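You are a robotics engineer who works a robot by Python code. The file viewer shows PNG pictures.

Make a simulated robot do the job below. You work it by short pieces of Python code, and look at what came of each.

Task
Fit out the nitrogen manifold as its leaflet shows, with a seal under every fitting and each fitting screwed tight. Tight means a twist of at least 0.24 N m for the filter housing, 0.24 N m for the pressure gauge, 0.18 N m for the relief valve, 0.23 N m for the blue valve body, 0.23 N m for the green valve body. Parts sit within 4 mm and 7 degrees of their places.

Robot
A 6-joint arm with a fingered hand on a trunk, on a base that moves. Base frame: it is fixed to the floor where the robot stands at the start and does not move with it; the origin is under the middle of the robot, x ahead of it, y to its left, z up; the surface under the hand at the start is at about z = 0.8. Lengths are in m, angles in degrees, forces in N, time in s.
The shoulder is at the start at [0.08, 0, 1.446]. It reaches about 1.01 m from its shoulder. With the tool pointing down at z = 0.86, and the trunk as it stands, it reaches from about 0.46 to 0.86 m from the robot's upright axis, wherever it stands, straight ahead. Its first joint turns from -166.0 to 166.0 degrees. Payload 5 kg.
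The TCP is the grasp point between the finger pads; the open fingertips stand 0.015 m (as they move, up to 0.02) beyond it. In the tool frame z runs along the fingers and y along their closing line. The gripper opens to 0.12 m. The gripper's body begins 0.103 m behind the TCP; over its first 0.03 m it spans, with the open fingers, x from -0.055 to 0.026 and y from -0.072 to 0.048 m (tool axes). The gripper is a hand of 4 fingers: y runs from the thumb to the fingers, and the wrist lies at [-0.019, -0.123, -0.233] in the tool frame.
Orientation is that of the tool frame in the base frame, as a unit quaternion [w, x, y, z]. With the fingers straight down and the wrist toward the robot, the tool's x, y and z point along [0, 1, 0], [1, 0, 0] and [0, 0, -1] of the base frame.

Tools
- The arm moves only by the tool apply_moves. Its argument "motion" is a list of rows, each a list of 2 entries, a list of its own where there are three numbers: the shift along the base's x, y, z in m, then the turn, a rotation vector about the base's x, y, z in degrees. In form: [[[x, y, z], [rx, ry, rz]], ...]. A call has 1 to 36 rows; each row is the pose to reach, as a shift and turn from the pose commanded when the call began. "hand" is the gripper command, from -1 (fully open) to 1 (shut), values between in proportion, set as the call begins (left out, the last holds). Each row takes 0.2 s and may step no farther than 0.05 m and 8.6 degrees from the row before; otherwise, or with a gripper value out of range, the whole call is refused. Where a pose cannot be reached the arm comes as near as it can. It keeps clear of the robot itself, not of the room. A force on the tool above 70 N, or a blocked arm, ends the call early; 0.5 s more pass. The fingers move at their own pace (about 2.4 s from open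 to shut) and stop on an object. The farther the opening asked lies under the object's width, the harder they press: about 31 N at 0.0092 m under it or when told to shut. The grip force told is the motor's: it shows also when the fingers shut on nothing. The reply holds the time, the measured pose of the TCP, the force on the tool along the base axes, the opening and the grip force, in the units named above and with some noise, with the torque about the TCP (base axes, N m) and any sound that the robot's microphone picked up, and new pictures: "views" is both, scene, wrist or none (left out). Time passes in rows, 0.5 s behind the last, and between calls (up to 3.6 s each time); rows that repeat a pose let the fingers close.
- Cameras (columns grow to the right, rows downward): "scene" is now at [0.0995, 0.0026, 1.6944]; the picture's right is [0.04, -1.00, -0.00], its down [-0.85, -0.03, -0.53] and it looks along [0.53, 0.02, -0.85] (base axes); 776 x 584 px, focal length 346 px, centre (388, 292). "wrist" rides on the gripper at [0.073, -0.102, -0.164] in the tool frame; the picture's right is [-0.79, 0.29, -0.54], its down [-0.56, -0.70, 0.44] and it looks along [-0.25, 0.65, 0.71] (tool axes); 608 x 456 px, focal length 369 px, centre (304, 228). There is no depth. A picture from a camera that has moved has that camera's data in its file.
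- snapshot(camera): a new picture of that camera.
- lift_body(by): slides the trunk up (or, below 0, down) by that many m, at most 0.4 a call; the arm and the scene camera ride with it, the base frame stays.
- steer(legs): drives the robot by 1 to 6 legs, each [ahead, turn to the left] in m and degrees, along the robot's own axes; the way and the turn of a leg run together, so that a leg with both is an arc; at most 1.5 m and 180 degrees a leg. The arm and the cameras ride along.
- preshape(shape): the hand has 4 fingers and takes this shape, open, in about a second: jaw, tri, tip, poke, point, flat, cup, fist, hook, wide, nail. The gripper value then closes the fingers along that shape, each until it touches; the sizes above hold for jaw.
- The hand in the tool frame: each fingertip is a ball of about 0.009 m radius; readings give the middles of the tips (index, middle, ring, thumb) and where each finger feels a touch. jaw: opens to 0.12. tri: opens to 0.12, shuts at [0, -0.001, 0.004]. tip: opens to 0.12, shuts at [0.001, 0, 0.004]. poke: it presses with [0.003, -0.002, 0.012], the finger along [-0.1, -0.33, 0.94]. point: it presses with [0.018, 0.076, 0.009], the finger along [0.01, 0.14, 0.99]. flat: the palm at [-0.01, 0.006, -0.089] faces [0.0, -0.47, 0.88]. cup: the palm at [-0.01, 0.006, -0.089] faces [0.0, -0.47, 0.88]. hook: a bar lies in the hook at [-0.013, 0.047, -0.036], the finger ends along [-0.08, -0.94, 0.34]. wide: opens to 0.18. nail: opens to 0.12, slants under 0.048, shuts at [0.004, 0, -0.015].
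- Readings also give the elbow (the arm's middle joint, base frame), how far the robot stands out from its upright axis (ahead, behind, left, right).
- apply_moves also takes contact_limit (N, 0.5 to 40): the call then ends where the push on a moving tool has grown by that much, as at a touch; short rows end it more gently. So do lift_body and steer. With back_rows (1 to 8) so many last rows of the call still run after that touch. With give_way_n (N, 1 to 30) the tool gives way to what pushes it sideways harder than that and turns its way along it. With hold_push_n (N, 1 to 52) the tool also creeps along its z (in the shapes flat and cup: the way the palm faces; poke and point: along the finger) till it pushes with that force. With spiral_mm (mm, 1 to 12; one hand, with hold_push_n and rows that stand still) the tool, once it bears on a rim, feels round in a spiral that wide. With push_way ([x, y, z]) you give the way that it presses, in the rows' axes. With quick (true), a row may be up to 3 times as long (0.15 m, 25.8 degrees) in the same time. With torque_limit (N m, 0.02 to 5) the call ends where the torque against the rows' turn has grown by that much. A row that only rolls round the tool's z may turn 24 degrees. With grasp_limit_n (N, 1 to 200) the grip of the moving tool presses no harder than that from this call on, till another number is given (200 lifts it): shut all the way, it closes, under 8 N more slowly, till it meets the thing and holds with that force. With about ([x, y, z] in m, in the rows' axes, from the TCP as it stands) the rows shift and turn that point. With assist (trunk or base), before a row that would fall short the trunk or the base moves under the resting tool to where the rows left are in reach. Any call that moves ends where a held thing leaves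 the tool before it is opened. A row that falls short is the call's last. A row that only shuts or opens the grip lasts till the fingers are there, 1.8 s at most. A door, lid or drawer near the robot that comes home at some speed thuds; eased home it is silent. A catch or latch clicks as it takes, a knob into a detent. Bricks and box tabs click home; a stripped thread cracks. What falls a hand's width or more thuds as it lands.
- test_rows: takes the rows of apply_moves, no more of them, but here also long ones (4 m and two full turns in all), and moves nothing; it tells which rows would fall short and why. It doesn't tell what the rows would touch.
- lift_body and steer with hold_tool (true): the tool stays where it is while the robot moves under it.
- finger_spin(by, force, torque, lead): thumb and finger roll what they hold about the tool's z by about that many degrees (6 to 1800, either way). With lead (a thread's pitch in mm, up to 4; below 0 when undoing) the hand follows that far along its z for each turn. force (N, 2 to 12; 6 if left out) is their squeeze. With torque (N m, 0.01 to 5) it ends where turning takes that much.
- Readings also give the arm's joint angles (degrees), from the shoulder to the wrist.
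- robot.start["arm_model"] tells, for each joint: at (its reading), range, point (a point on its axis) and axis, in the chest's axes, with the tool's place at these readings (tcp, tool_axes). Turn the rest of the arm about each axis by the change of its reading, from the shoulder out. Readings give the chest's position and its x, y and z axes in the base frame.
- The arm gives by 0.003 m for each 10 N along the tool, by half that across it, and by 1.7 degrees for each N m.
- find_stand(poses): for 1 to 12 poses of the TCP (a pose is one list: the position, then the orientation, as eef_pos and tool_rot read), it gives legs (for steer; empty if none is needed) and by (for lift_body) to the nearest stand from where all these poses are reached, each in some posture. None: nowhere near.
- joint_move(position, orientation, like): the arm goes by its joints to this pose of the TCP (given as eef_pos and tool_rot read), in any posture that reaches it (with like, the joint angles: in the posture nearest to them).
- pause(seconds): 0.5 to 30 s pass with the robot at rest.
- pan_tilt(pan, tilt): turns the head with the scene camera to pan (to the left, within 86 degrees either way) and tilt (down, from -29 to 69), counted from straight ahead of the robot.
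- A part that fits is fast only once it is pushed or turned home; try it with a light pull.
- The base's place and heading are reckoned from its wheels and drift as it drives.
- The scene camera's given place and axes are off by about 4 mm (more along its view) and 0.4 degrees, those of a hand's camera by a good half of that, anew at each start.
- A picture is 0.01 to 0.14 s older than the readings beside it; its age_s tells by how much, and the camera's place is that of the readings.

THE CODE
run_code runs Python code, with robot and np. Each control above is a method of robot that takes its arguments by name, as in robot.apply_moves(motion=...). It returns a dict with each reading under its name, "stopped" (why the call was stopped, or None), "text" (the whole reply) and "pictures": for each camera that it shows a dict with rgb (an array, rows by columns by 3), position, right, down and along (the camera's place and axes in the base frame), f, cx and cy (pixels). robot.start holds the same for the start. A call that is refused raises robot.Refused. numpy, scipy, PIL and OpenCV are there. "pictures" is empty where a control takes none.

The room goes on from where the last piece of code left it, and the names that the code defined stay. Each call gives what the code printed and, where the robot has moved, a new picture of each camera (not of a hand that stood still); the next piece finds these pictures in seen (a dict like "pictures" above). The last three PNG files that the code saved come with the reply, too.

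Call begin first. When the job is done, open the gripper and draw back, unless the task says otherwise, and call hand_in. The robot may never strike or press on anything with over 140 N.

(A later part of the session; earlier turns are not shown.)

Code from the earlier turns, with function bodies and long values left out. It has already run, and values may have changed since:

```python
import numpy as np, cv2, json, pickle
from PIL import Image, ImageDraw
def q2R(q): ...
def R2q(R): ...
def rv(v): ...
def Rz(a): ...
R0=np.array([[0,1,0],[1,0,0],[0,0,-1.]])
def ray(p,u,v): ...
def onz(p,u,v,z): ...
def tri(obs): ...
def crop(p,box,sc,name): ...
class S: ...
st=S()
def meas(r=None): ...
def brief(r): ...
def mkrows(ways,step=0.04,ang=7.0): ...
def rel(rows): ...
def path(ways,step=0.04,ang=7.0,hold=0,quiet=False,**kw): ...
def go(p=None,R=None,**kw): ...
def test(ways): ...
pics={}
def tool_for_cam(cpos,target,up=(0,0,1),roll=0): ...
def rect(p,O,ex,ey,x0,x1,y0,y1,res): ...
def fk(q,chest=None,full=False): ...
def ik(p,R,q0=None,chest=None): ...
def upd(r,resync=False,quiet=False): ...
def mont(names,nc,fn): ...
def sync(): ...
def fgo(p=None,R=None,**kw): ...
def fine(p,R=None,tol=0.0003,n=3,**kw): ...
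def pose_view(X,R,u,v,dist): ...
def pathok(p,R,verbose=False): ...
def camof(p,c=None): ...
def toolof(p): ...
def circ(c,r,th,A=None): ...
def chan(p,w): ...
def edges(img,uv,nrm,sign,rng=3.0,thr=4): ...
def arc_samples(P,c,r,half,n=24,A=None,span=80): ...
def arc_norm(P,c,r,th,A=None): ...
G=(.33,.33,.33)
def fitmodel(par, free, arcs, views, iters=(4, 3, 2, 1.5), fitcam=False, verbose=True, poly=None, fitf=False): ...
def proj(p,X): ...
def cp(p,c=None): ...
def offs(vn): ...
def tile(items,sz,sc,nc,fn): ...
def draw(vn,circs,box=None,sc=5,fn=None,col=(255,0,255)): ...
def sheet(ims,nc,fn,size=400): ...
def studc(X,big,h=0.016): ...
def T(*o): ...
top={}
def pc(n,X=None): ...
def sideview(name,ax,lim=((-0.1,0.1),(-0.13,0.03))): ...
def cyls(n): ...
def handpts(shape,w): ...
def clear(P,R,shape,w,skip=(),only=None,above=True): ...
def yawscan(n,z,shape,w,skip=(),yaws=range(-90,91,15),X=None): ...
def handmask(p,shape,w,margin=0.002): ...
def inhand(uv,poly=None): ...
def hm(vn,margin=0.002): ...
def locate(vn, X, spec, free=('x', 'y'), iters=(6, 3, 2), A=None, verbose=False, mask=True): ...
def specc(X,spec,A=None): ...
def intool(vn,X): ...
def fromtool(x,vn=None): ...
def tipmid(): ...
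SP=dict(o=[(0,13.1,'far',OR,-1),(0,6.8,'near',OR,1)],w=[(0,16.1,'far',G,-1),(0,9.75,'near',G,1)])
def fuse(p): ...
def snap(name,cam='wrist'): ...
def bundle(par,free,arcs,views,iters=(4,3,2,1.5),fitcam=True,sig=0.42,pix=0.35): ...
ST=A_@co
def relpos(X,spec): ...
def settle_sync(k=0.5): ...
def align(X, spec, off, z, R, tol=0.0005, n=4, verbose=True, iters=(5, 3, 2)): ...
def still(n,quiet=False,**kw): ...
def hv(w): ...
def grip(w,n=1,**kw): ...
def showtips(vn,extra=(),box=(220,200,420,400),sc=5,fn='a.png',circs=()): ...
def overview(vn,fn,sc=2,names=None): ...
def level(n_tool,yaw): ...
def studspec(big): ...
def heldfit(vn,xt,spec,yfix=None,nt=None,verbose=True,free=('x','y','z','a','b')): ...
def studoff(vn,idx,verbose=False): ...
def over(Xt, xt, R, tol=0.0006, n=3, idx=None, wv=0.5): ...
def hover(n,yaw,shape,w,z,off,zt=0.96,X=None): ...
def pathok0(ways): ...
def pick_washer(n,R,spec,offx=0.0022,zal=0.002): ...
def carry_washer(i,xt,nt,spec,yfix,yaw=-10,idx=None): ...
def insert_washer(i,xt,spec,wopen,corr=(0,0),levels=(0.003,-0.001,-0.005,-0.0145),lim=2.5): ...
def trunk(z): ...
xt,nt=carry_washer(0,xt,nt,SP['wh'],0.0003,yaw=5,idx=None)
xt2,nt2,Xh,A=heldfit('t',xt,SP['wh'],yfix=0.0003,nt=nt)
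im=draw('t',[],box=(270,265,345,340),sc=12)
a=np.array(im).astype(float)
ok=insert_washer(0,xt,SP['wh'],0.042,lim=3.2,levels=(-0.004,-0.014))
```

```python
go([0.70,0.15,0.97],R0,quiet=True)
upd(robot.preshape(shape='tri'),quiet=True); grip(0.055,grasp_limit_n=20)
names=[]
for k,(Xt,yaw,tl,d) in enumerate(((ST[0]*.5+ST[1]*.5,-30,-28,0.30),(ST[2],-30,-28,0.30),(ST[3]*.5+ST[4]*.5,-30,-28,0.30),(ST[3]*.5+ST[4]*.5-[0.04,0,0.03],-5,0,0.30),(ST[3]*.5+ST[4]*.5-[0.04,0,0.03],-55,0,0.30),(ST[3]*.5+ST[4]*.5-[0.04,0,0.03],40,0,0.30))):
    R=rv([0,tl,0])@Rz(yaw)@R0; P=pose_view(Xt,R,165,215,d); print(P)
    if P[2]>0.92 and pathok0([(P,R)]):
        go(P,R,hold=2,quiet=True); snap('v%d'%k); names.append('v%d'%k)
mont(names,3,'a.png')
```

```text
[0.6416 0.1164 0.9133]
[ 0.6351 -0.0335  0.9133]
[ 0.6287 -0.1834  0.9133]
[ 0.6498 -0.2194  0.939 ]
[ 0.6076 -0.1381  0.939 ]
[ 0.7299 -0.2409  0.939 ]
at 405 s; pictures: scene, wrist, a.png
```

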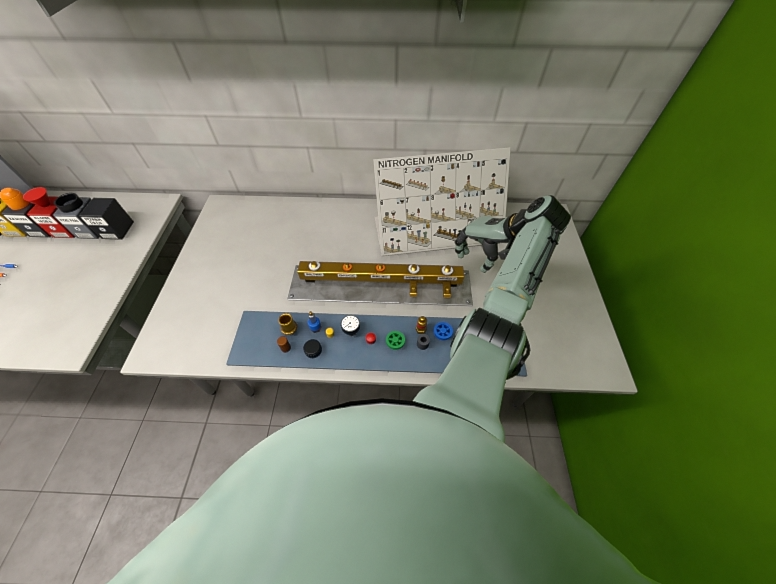

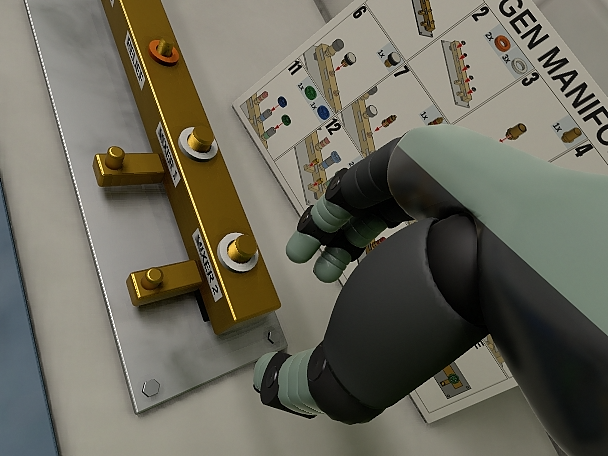

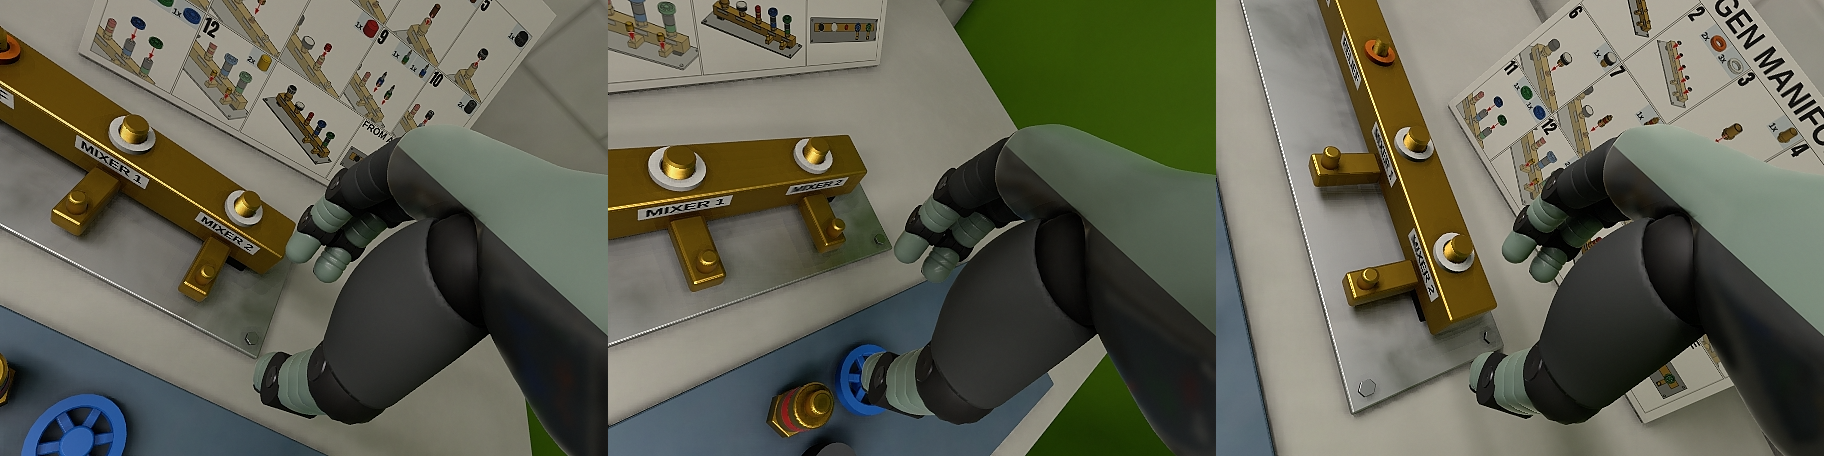

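```python
go([0.68,-0.1,0.97],Rz(-10)@R0,quiet=True)
for k,(Xt,yaw,tl,d) in enumerate(((ST[0]*.5+ST[1]*.5,-40,-20,0.33),(ST[0]*.5+ST[1]*.5,30,0,0.29))):
    R=rv([0,tl,0])@Rz(yaw)@R0; P=pose_view(Xt,R,165,215,d); print(P)
    if P[2]>0.925 and pathok0([(P,R)]):
        go(P,R,hold=2,quiet=True); snap('v%d'%k); 
NP=[T(('v3',75.5,196),('v4',99,258),('v5',115,151)),T(('v3',207.5,271.5),('v4',230,225),('v5',154,275))]
ims=[draw(v,[(X,0.004),(X-[0,0,0.014],0.0055)],sc=8) for X in NP for v in ('v3','v4','v5')]
sheet(ims,3,'a.png',400)
def wc(i): return specc(ST[i],studspec(i in(0,3,4)))[:1]+specc(ST[i]-[0,0,0.013],SP['w' if i in(0,3,4) else 'o'])
ims=[draw(v,wc(i),sc=8) for v,i in (('v0',0),('v1',0),('v0',1),('v1',1),('v5',2),('v3',3),('v4',3),('v5',3),('v3',4),('v4',4),('v5',4))]
sheet(ims,4,'b.png',400)
```

```text
[0.6195 0.1427 0.9474]
[0.7682 0.0613 0.9605]
[ 0.6953 -0.0794  0.8554] [[-0.4, 0.1], [0.2, -0.1], [0.3, 0.0]]
[ 0.6916 -0.1797  0.854 ] [[-0.4, 0.1], [0.1, -0.2], [0.1, 0.1]]
at 412 s; pictures: scene, wrist, a.png, b.png
```

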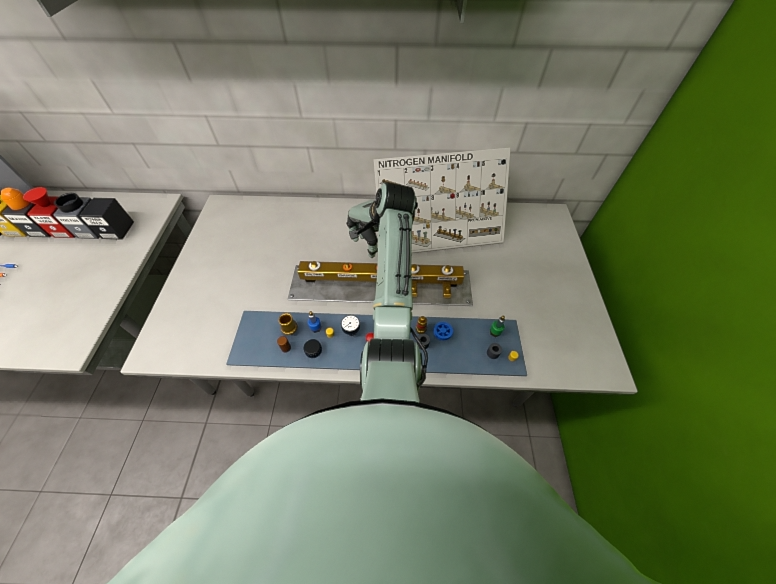

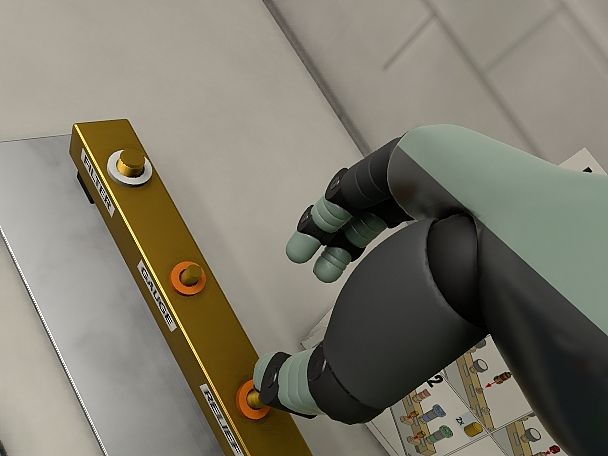

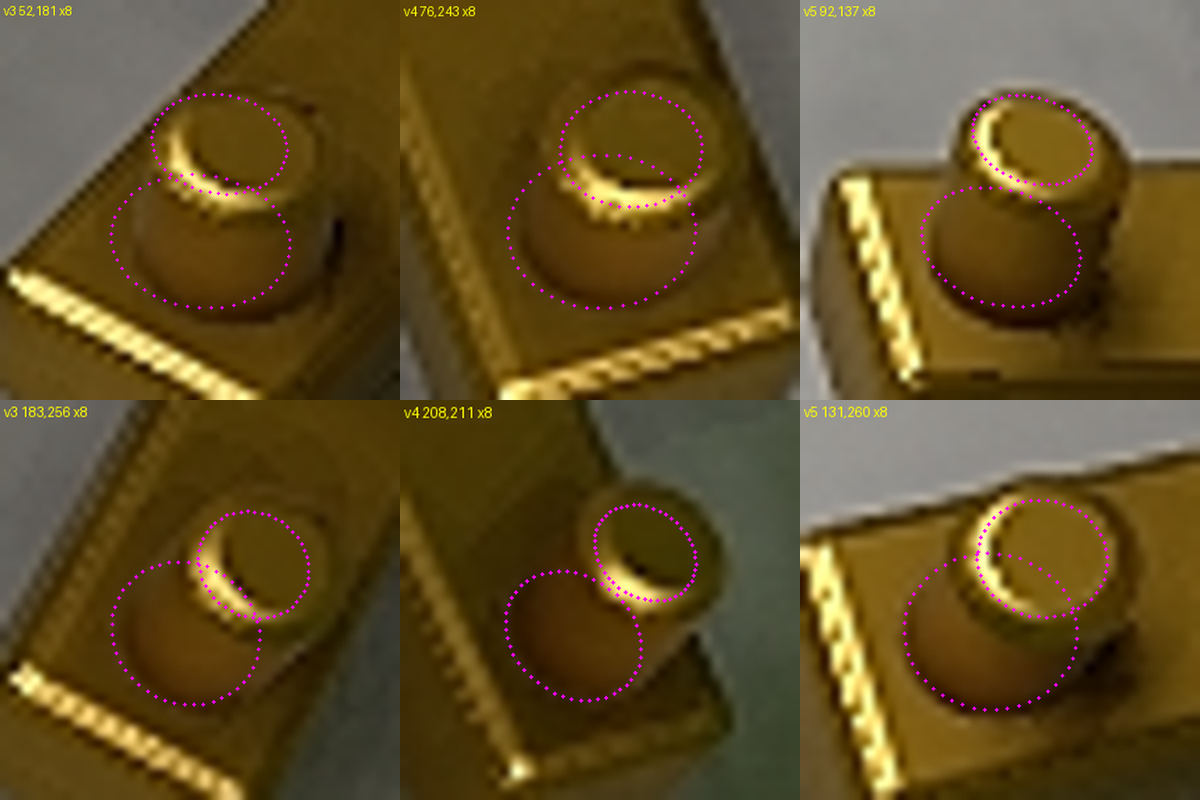

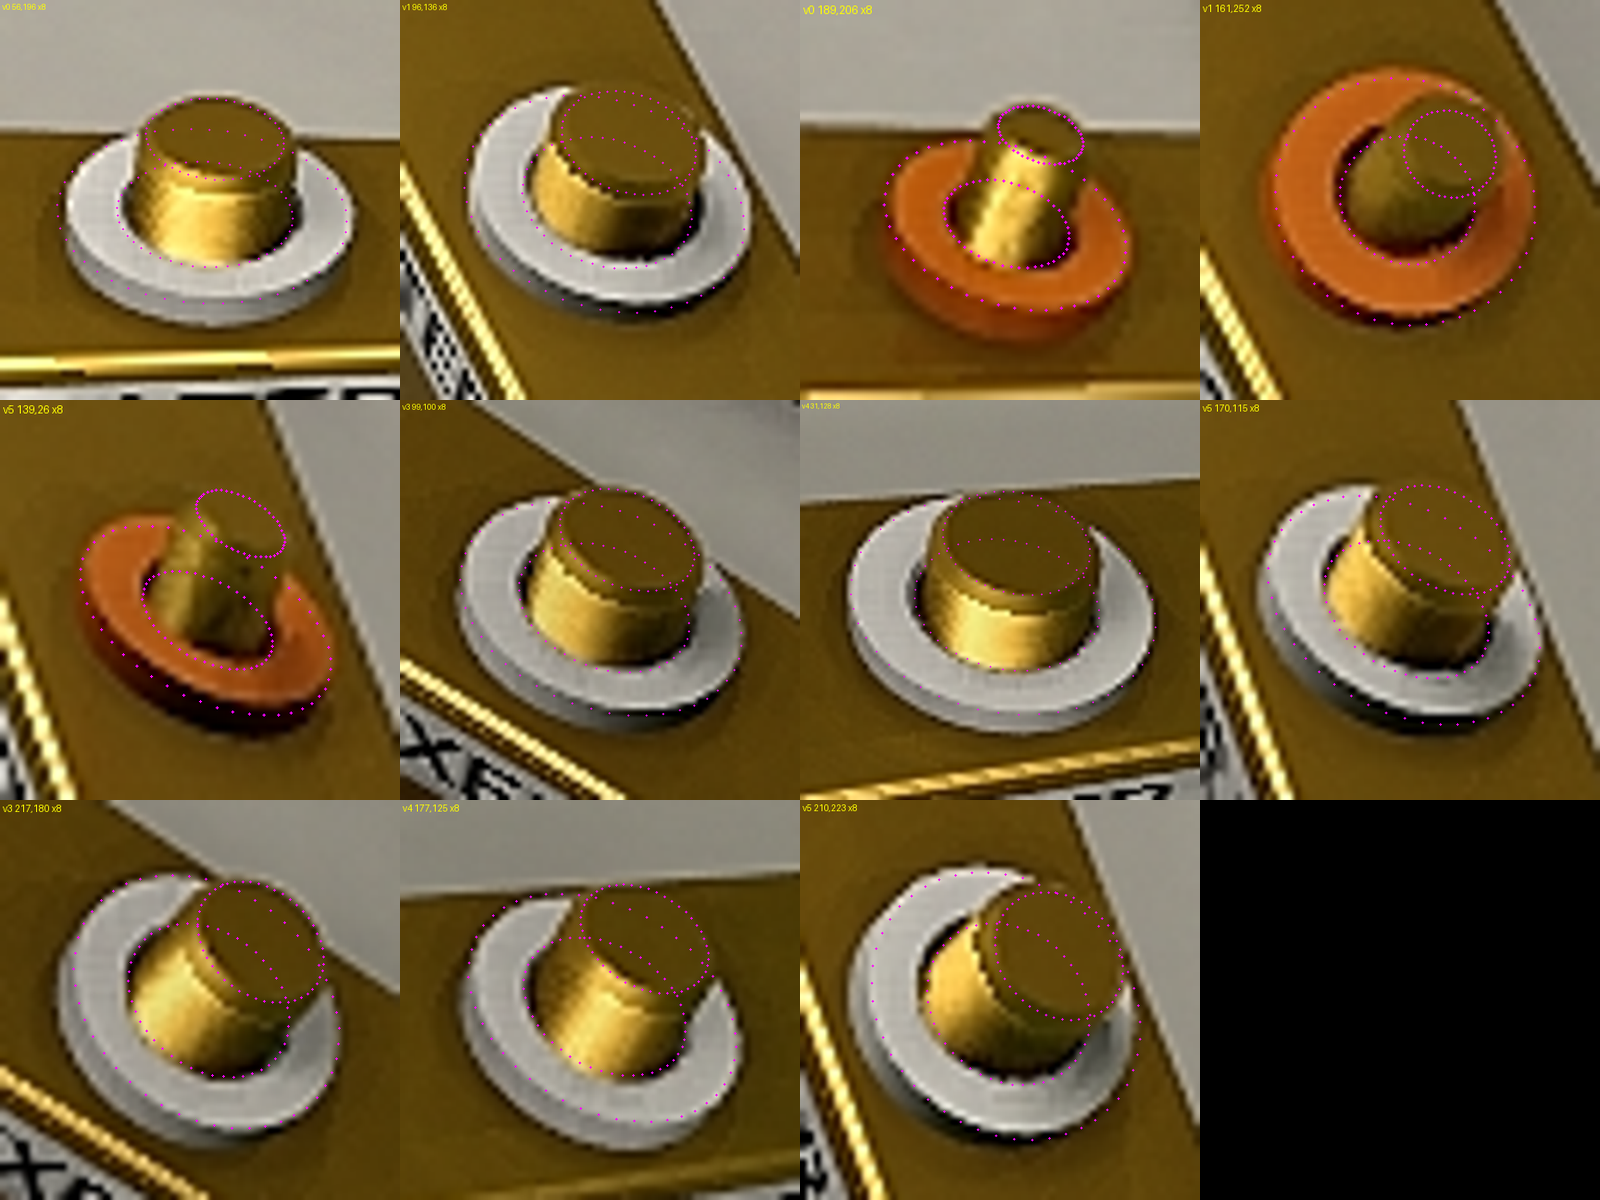

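```python
BR=(0.6,0.2,-0.8)
def refit(n,spec,views,fr_r=True):
    X=top[n]; par=dict(x=X[0],y=X[1],z=X[2]); arcs=[]
    for i,(d,r,half,w,sg) in enumerate(spec):
        par['d%d'%i]=d/1000; par['r%d'%i]=r/1000
        arcs.append((lambda p,i=i:((p['x'],p['y'],p['z']-p['d%d'%i]),p['r%d'%i]),half,w,sg))
    free=['x','y','z']+['r%d'%i for i in range(len(spec))]+['d%d'%i for i in range(len(spec)) if spec[i][0]>3]
    pp,_,off=bundle(par,free,arcs,views,fitcam=False,iters=(3,2,1.5))
    return np.array([pp['x'],pp['y'],pp['z']]),[(round(pp['d%d'%i]*1000,1),round(pp['r%d'%i]*1000,2))+tuple(s[2:]) for i,s in enumerate(spec)]
X,SP['housing']=refit('housing',[(0.5,18.5,'far',BR,-1),(0,15,'near',G,1),(44,23,'near',BR,-1)],['p0','p1','c1','c2','c3','c4'])
print(X,SP['housing']); top['housing']=X
R=hover('housing',55,'tri',0.056,0.895,[-0.0005,0.001,0],zt=0.96)
Xn=locate('t',X,SP['housing'],verbose=True); print(Xn-X); showtips('t',circs=specc(Xn,SP['housing']),box=(190,220,390,420),fn='b.png')
```

```text
n 397 med 0.164 {'x': '582.1(0.22)', 'y': '272.3(0.26)', 'z': '869.8(0.36)', 'r0': '18.4(0.09)', 'r1': '16.4(0.10)', 'r2': '21.0(0.13)', 'd2': '49.0(0.25)'}
[ 0.7648 -0.6418  1.5005] [-0.0981 -0.2405 -0.1095] [2.5  2.5  2.5  0.25 0.25 0.25]
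off rms [0.3344 0.3252 0.3152]
[0.5821 0.2723 0.8698] [(0.5, np.float64(18.45), 'far', (0.6, 0.2, -0.8), -1), (0.0, np.float64(16.42), 'near', (0.33, 0.33, 0.33), 1), (np.float64(49.0), np.float64(20.97), 'near', (0.6, 0.2, -0.8), -1)]
t=415.8 p [0.5783 0.2705 0.8976] dR [ 0.1 -0.1 54.7] F [0.1, 0.2, 0.0] T [0.02, 0.0, -0.01] open 0.0556 ff 0.1 stop: None
   | mean force: [0.36, 0.18, -0.35]
   | joints allow a turn about the tool's z of: [130.0, -120.0]
n 61 med res 0.421 {'x': '581.1(0.10)', 'y': '272.5(0.14)'}
{'t': 0.42}
[-0.001   0.0003  0.    ]
at 416 s; pictures: scene, wrist, a.png, b.png
```

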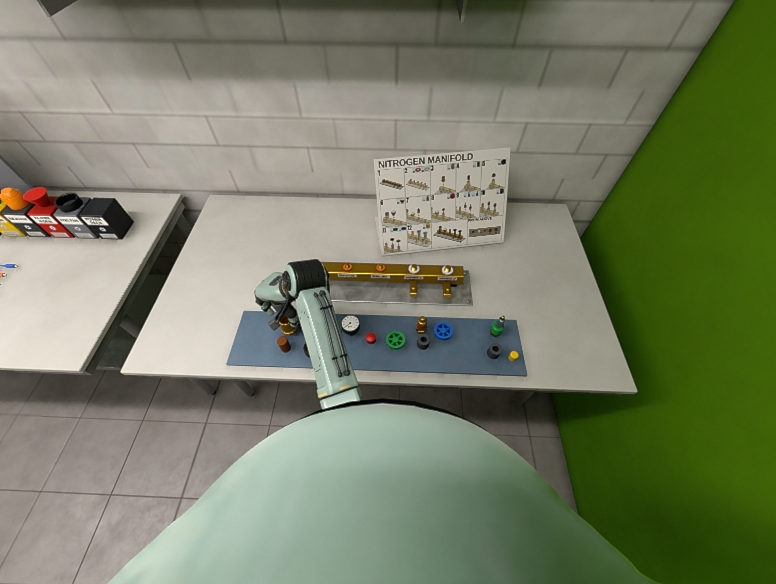

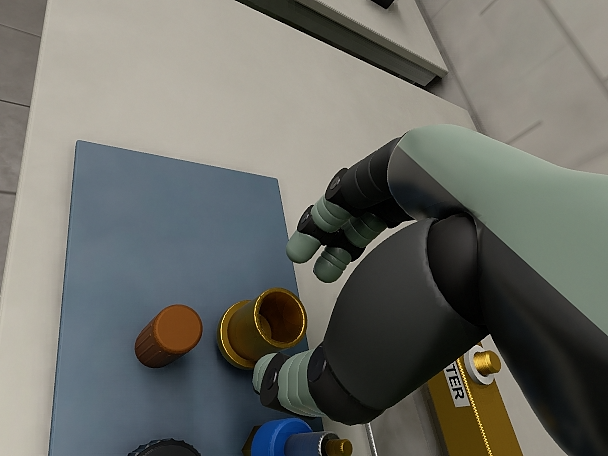

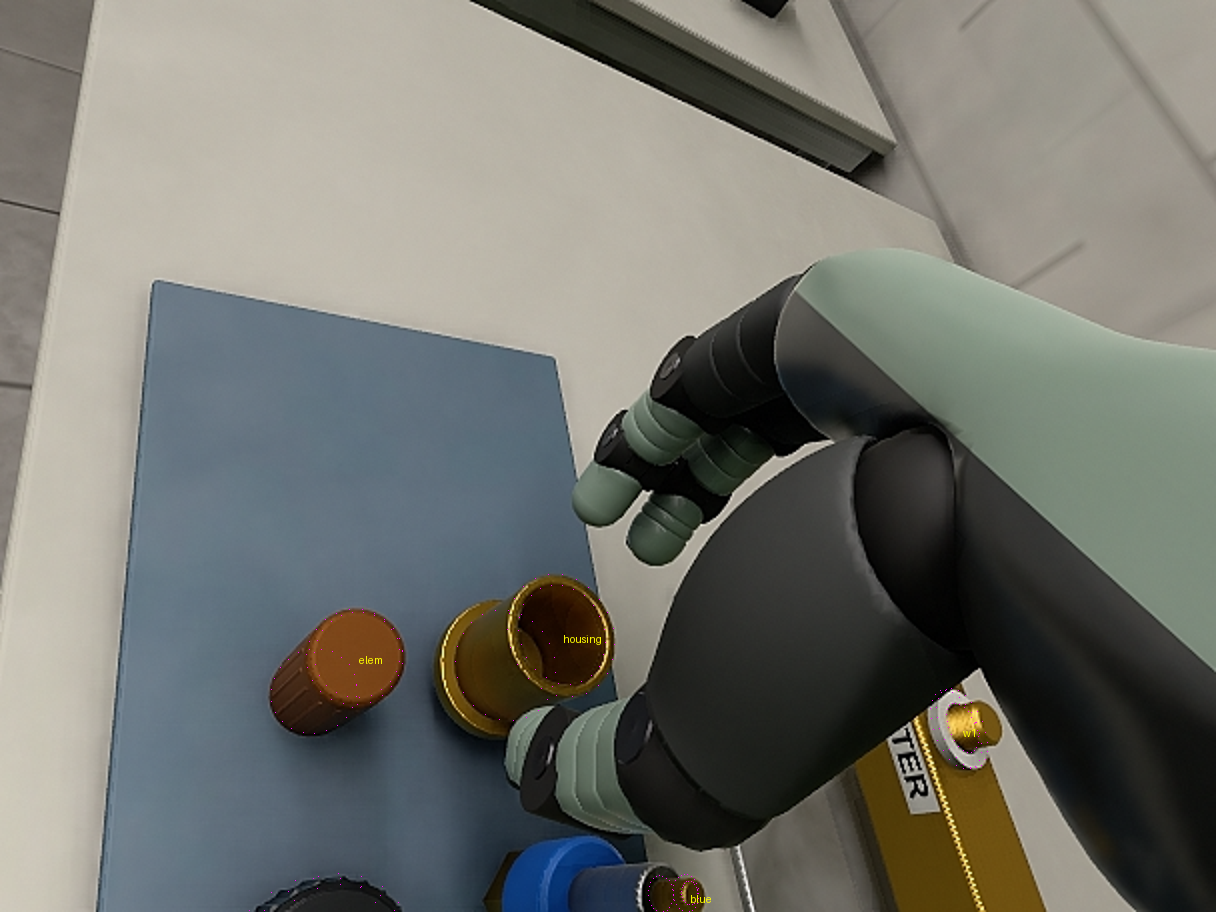

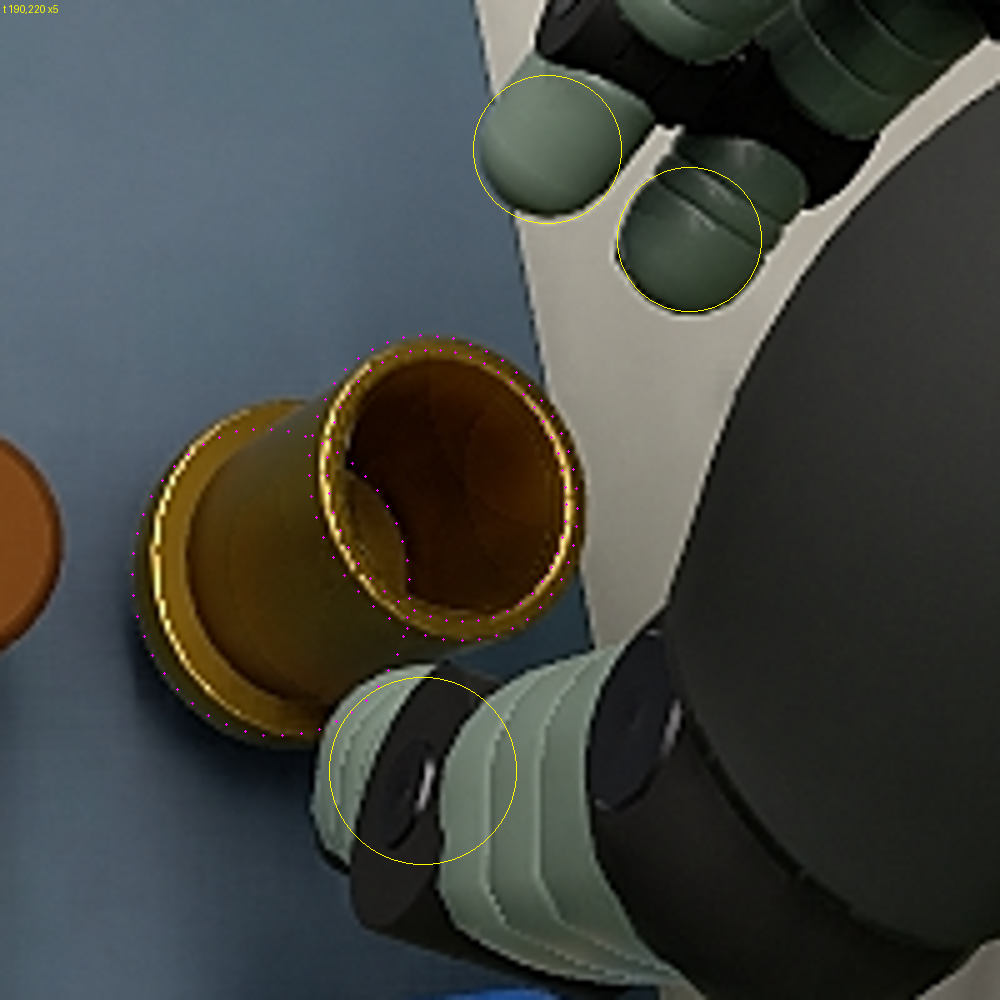

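```python
BL=(0,0,1.0)
top['housing']=np.array([0.5818,0.2727,0.869])
pics['hh']=pics['t']
X,SP['housing']=refit('housing',[(0.7,18.5,'far',BL,1),(44,23,'near',BR,-1)],['p0','p1','c1','c4','hh']); print(X,SP['housing'])
SP['housing']=[(0.7,18.5,'far',BL,1),(44.5,22.8,'near',BR,-1)]
X=top['housing']; off=np.array([-0.0005,0.001,0])
align(X,SP['housing'],off,0.893,R,tol=0.001,n=2)
r=go([st.p[0],st.p[1],0.8585],step=0.005,hold=2,contact_limit=3)
Xn=align(X,SP['housing'],off,0.8575,R,tol=0.0007,n=3)
snap('g0'); x0=intool('g0',locate('g0',X,SP['housing'],verbose=True)); print(x0)
r=still(8,hand=1.0,grasp_limit_n=20); print(r['fingertips'])
snap('g'); xt,nt,Xh,A=heldfit('g',x0,SP['housing'],free=('x','y','a','b')); print(xt,nt)
r=go(st.p+[0,0,0.04],step=0.008,hold=2); print(r['fingertips'])
snap('t'); xt,nt,Xh,A=heldfit('t',x0,SP['housing'],free=('x','y','a','b')); print(xt,nt)
showtips('t',circs=specc(Xh,SP['housing'],A),box=(200,200,400,400))
```

```text
n 228 med 0.091 {'x': '582.4(0.33)', 'y': '272.1(0.24)', 'z': '870.7(0.51)', 'r0': '18.4(0.10)', 'r1': '22.0(0.11)', 'd1': '48.4(0.27)'}
[ 0.7648 -0.6418  1.5005] [-0.0981 -0.2405 -0.1095] [2.5  2.5  2.5  0.25 0.25 0.25]
off rms [0.2725 0.2836 0.1991]
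[0.5824 0.2721 0.8707] [(0.7, np.float64(18.36), 'far', (0, 0, 1.0), 1), (np.float64(48.4), np.float64(22.02), 'near', (0.6, 0.2, -0.8), -1)]
  align 0 seen-model [ 1.4 -0.2  0. ] err [ 3.9  1.3 -3.8] [-0.07  0.06  0.39]
  align 1 seen-model [ 1.7 -0.2  0. ] err [-0.3  1.5  0.1] [-0.1  0.  -0.2]
  align 2 seen-model [0.3 0.1 0. ] err [-0.8  0.1  1.2] [-0.14  0.01 -0.14]
t=419.2 p [0.5845 0.2738 0.8598] dR [ 0.   0.  55.3] F [-0.8, 1.1, 0.3] T [0.01, -0.01, 0.0] open 0.0556 ff 0.1 stop: None
   | mean force: [0.16, -0.36, -0.15]
   | joints allow a turn about the tool's z of: [170.0, -100.0]
  align 0 seen-model [2.8 0.7 0. ] err [-0.2 -1.1 -3.1] [-0.14  0.04 -0.16]
  align 1 seen-model [2.6 0.6 0. ] err [-0.8 -0.   0.9] [-0.16  0.01 -0.06]
  align 2 seen-model [2.8 1.  0. ] err [0.4 0.  0.5] [-0.15  0.03 -0.09]
n 16 med res 0.199 {'x': '584.5(0.14)', 'y': '273.8(0.19)'}
{'g0': 0.2}
[-0.0007  0.0013 -0.012 ]
t=424.3 p [0.583  0.2726 0.8567] dR [ 0.   0.  55.3] F [0.1, 0.0, 0.8] T [0.01, -0.01, 0.0] open 0.0276 ff 20.2 stop: None
   | mean force: [0.03, -0.09, 0.06]
   | touch: [[0.0086, 0.0149, 0.0044], [-0.0088, 0.0158, 0.0036], -, [0.0, -0.0191, 0.003]]
   | joints allow a turn about the tool's z of: [170.0, -100.0]
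[[0.0116, 0.0196, 0.0043], [-0.0115, 0.0197, 0.0037], [-0.0331, -0.0047, -0.0788], [0.0011, -0.0257, 0.0029]]
n 17 med res 0.063 {'x': '588.6(2.09)', 'y': '273.0(1.49)', 'a': '-1.1(2.69)', 'b': '6.0(4.05)'}
{'g': 0.06}
[-0.0037  0.0037 -0.012 ] [-0.0752  0.0763 -0.9942]
t=425.8 p [0.584  0.2727 0.8982] dR [ 0.   0.  55.3] F [-0.5, 0.2, -3.4] T [0.01, 0.01, 0.01] open 0.0276 ff 19.7 stop: None
   | mean force: [0.46, 0.26, -1.72]
   | touch: [[0.0085, 0.015, 0.0044], [-0.0069, 0.0145, 0.0038], -, [0.0002, -0.0194, 0.003]]
   | joints allow a turn about the tool's z of: [130.0, -120.0]
[[0.0116, 0.0196, 0.0043], [-0.0115, 0.0197, 0.0037], [-0.0331, -0.0047, -0.0788], [0.0011, -0.0257, 0.0029]]
n 15 med res 0.207 {'x': '595.3(0.70)', 'y': '273.4(0.88)', 'a': '-9.1(2.53)', 'b': '24.8(3.13)'}
{'t': 0.21}
[-0.0088  0.008  -0.012 ] [-0.2559  0.3648 -0.8952]
at 426 s; pictures: scene, wrist, a.png
```

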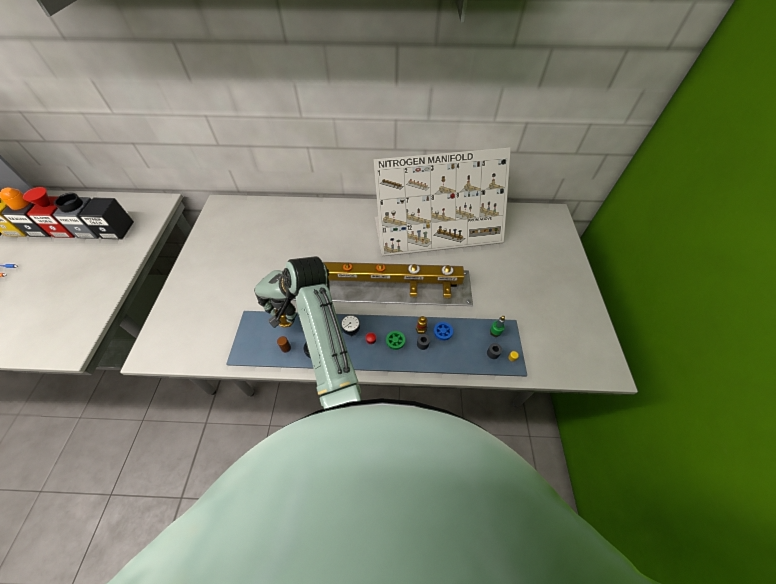

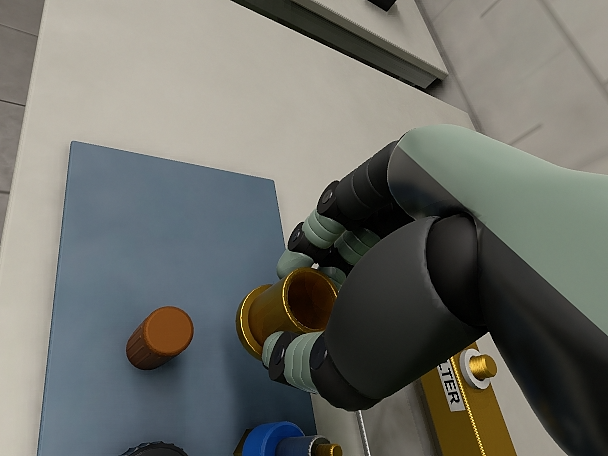

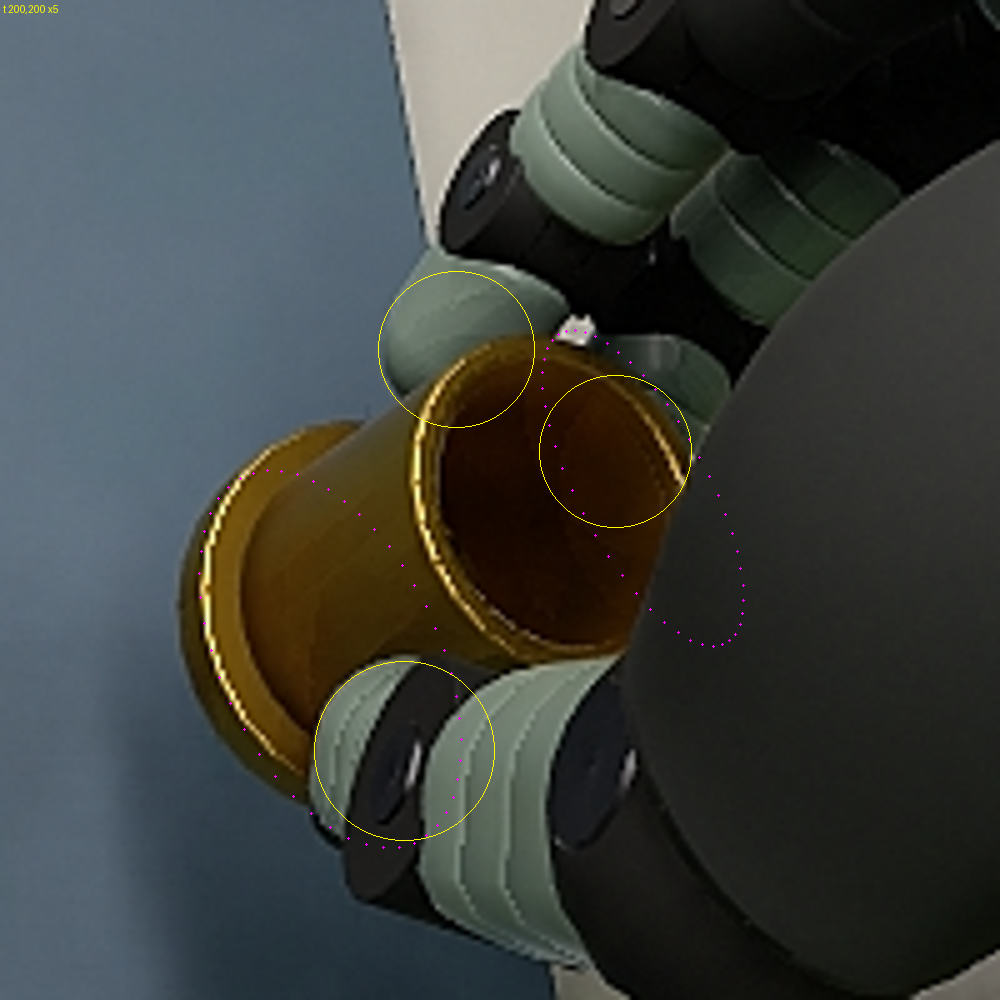

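```python
PALM=np.array([(608,168),(530,160),(470,122),(410,122),(385,142),(385,200),(400,225),(362,256),(338,290),(323,335),(400,420),(608,456)],np.float32)
def occl(p,P,X,uv,margin=0.0015):
    out=np.array([cv2.pointPolygonTest(PALM,(float(u),float(v)),False)>=0 for u,v in uv])
    sh=p.get('shape','jaw')
    if sh=='jaw': return inhand(uv)
    w=p['w']
    if sh in('tri','tip'):
        t=p['tips']; w=(t[0][1]-t[3][1])-0.019
    H=handpts(sh if sh in('nail','tip','tri') else 'tri',w); Pt,Rt=toolof(p); C=Pt+H[:,:3]@Rt.T-P['position']
    D=X-P['position']; L=np.linalg.norm(D,axis=1); D=D/L[:,None]
    t=D@C.T; d2=(C*C).sum(1)[None]-t*t
    return out|((d2<(H[:,3]+margin)[None]**2)&(t<L[:,None]-0.003)).any(1)
src=open('h6.py').read().replace("if P['cx']==304: ok&=~inhand(uv,poly)","if P['cx']==304 and poly is not False: ok&=~occl(pics[vn],P,circ(cc,r,th,A),uv)")
exec(src)
def locate(vn,X,spec,free=('x','y'),iters=(6,3,2),A=None,verbose=False,mask=True):
    A=np.eye(3) if A is None else A
    par=dict(x=X[0],y=X[1],z=X[2],a=0.,b=0.,dr=0.)
    def AA(p): return rv([p['a']*1000,p['b']*1000,0])@A
    arcs=[(lambda p,d=d,r=r:(np.array([p['x'],p['y'],p['z']])-AA(p)[:,2]*d/1000,r/1000+p['dr'],AA(p)),half,w,sg) for d,r,half,w,sg in spec]
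    pp,_=fitmodel(par,list(free),arcs,[vn],iters=iters,verbose=verbose,poly=None if mask else False)
    Xn=np.array([pp['x'],pp['y'],pp['z']])
    return (Xn,AA(pp)) if 'a' in free else Xn
SP['housing']=[(0.7,18.4,'far',BL,1),(48.4,22.0,'near',BR,-1)]
top['housing']=np.array([0.5824,0.2721,0.8707])
ims=[]
for vn in ('g0','g','t'):
    xt,nt,Xh,A=heldfit(vn,np.array([-0.0005,-0.0005,-0.0137]),SP['housing'],free=('x','y','a','b')); print(vn,xt,nt)
    ims.append(draw(vn,specc(Xh,SP['housing'],A),box=(225,245,355,375),sc=5))
sheet(ims,3,'a.png',600)
```

```text
n 28 med res 0.339 {'x': '580.0(0.61)', 'y': '271.5(0.19)', 'a': '4.3(0.41)', 'b': '-6.4(0.89)'}
{'g0': 0.34}
g0 [ 0.0017 -0.0031 -0.0137] [ 0.0493 -0.125  -0.9909]
n 31 med res 0.349 {'x': '580.4(0.52)', 'y': '271.0(0.20)', 'a': '3.9(0.43)', 'b': '-6.9(0.76)'}
{'g': 0.35}
g [ 0.0019 -0.0026 -0.0137] [ 0.0595 -0.1248 -0.9904]
n 31 med res 0.372 {'x': '580.3(0.57)', 'y': '270.9(0.20)', 'a': '3.8(0.43)', 'b': '-7.1(0.82)'}
{'t': 0.37}
t [ 0.0021 -0.0027 -0.0137] [ 0.064  -0.1253 -0.99  ]
at 426 s; pictures: a.png
```

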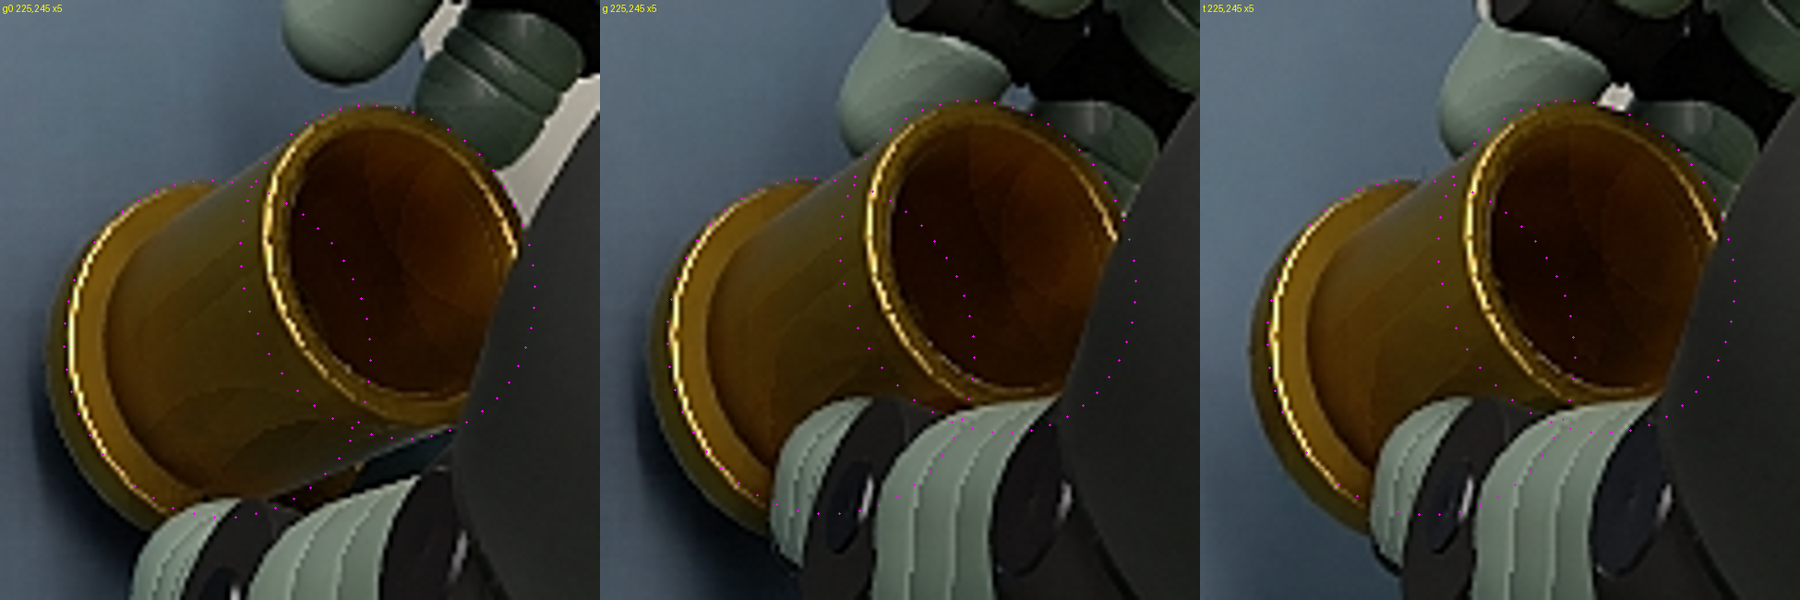

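```python
pics['hg0']=pics['g0']
top['housing']=np.array([0.5822,0.2724,0.870])
X,sp=refit('housing',[(0.7,18.4,'far',BL,1),(46,23,'near',BL,1),(0,15,'near',(1,0,0),1)],['p0','p1','hh','hg0']); print(X,sp)
SP['housing']=sp[:2]; top['housing']=X
ims=[]
x0=intool('g0',X); print('model in tool',x0)
for vn in ('g0','g','t'):
    xt,nt,Xh,A=heldfit(vn,x0,SP['housing'],free=('x','y','a','b')); print(vn,xt,nt,'bottom',xt-nt*0.062)
    ims.append(draw(vn,specc(Xh,sp,A),box=(225,245,355,375),sc=5))
sheet(ims,3,'a.png',600)
```

```text
n 249 med 0.192 {'x': '582.3(0.63)', 'y': '272.4(0.23)', 'z': '870.6(0.89)', 'r0': '18.3(0.11)', 'r1': '23.1(0.14)', 'r2': '15.8(0.09)', 'd1': '44.8(0.36)'}
[ 0.7648 -0.6418  1.5005] [-0.0981 -0.2405 -0.1095] [2.5  2.5  2.5  0.25 0.25 0.25]
off rms [0.2557 0.0557 0.2504]
[0.5823 0.2724 0.8706] [(0.7, np.float64(18.27), 'far', (0, 0, 1.0), 1), (np.float64(44.8), np.float64(23.12), 'near', (0, 0, 1.0), 1), (0.0, np.float64(15.83), 'near', (1, 0, 0), 1)]
model in tool [ 0.0003 -0.0011 -0.0136]
n 29 med res 0.153 {'x': '579.5(0.46)', 'y': '271.9(0.24)', 'a': '2.4(0.45)', 'b': '-9.2(0.67)'}
{'g0': 0.15}
g0 [ 0.0024 -0.0031 -0.0136] [ 0.1069 -0.1253 -0.9863] bottom [-0.0043  0.0046  0.0476]
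n 29 med res 0.182 {'x': '580.5(0.71)', 'y': '271.4(0.23)', 'a': '2.0(0.43)', 'b': '-8.6(1.02)'}
{'g': 0.18}
g [ 0.002  -0.0022 -0.0136] [ 0.1033 -0.1144 -0.988 ] bottom [-0.0044  0.0048  0.0477]
n 26 med res 0.508 {'x': '583.2(0.67)', 'y': '272.3(0.24)', 'a': '-4.7(0.71)', 'b': '0.2(1.36)'}
{'t': 0.51}
t [ 0.0005  0.0001 -0.0136] [ 0.0438  0.0703 -0.9966] bottom [-0.0022 -0.0043  0.0482]
at 426 s; pictures: a.png
```

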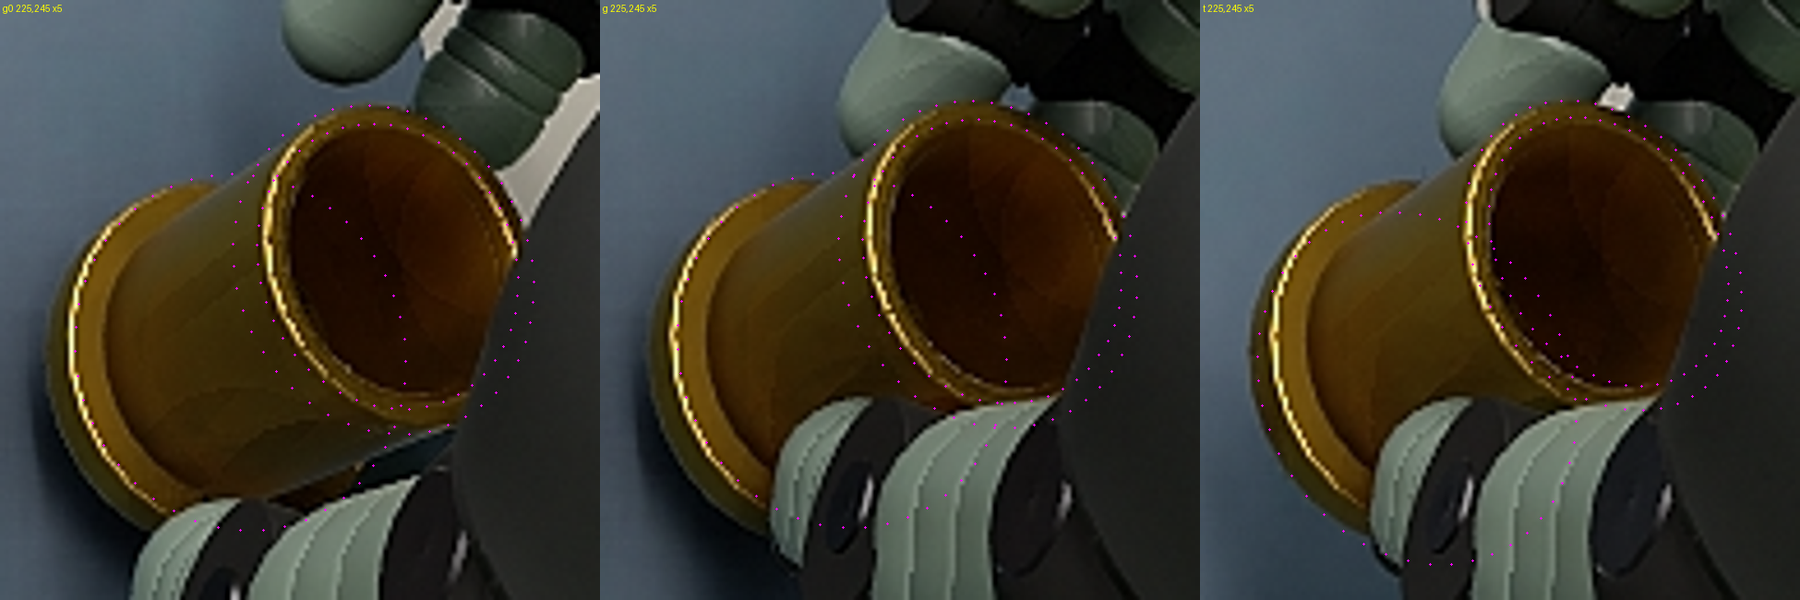

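```python
ims=[]
for vn in ('g0','t'):
    Pt,Rt=toolof(pics[vn]); A=Rt@np.diag([1,-1,-1.])
    Xh=locate(vn,fromtool(x0,vn),SP['housing'],iters=(1.5,1.5),A=A,verbose=True); print(intool(vn,Xh))
    ims.append(draw(vn,specc(fromtool(x0,vn),sp+[(38.5,18.3)],A),box=(225,245,355,375),sc=7))
sheet(ims,2,'a.png',900)
def shift(a,b,box):
    A=pics[a]['rgb'].astype(np.float32)[...,0]; B=pics[b]['rgb'].astype(np.float32)[...,0]
    x0_,y0,x1,y1=box; m=np.zeros(A.shape,np.uint8); m[y0:y1,x0_:x1]=1
    W=np.eye(2,3,dtype=np.float32); W[:,2]=[x0_,y0]
    cc,W=cv2.findTransformECC(A[y0:y1,x0_:x1],B,W,cv2.MOTION_TRANSLATION,(3,60,1e-5),None,3)
    return W[:,2]-[x0_,y0],cc
print('rim',shift('g0','t',(275,275,300,310)),'flange',shift('g0','t',(236,295,262,340)))
```

```text
n 30 med res 0.236 {'x': '582.0(0.13)', 'y': '272.3(0.14)'}
{'g0': 0.24}
[ 0.0005 -0.0014 -0.0136]
n 26 med res 0.383 {'x': '582.3(0.13)', 'y': '270.9(0.16)'}
{'t': 0.38}
[ 0.0004 -0.0015 -0.0136]
rim (array([ 0.2913, -0.7867]), 0.9688896435850803) flange (array([ 0.6201, -0.4689]), 0.9714280726697322)
at 426 s; pictures: a.png
```

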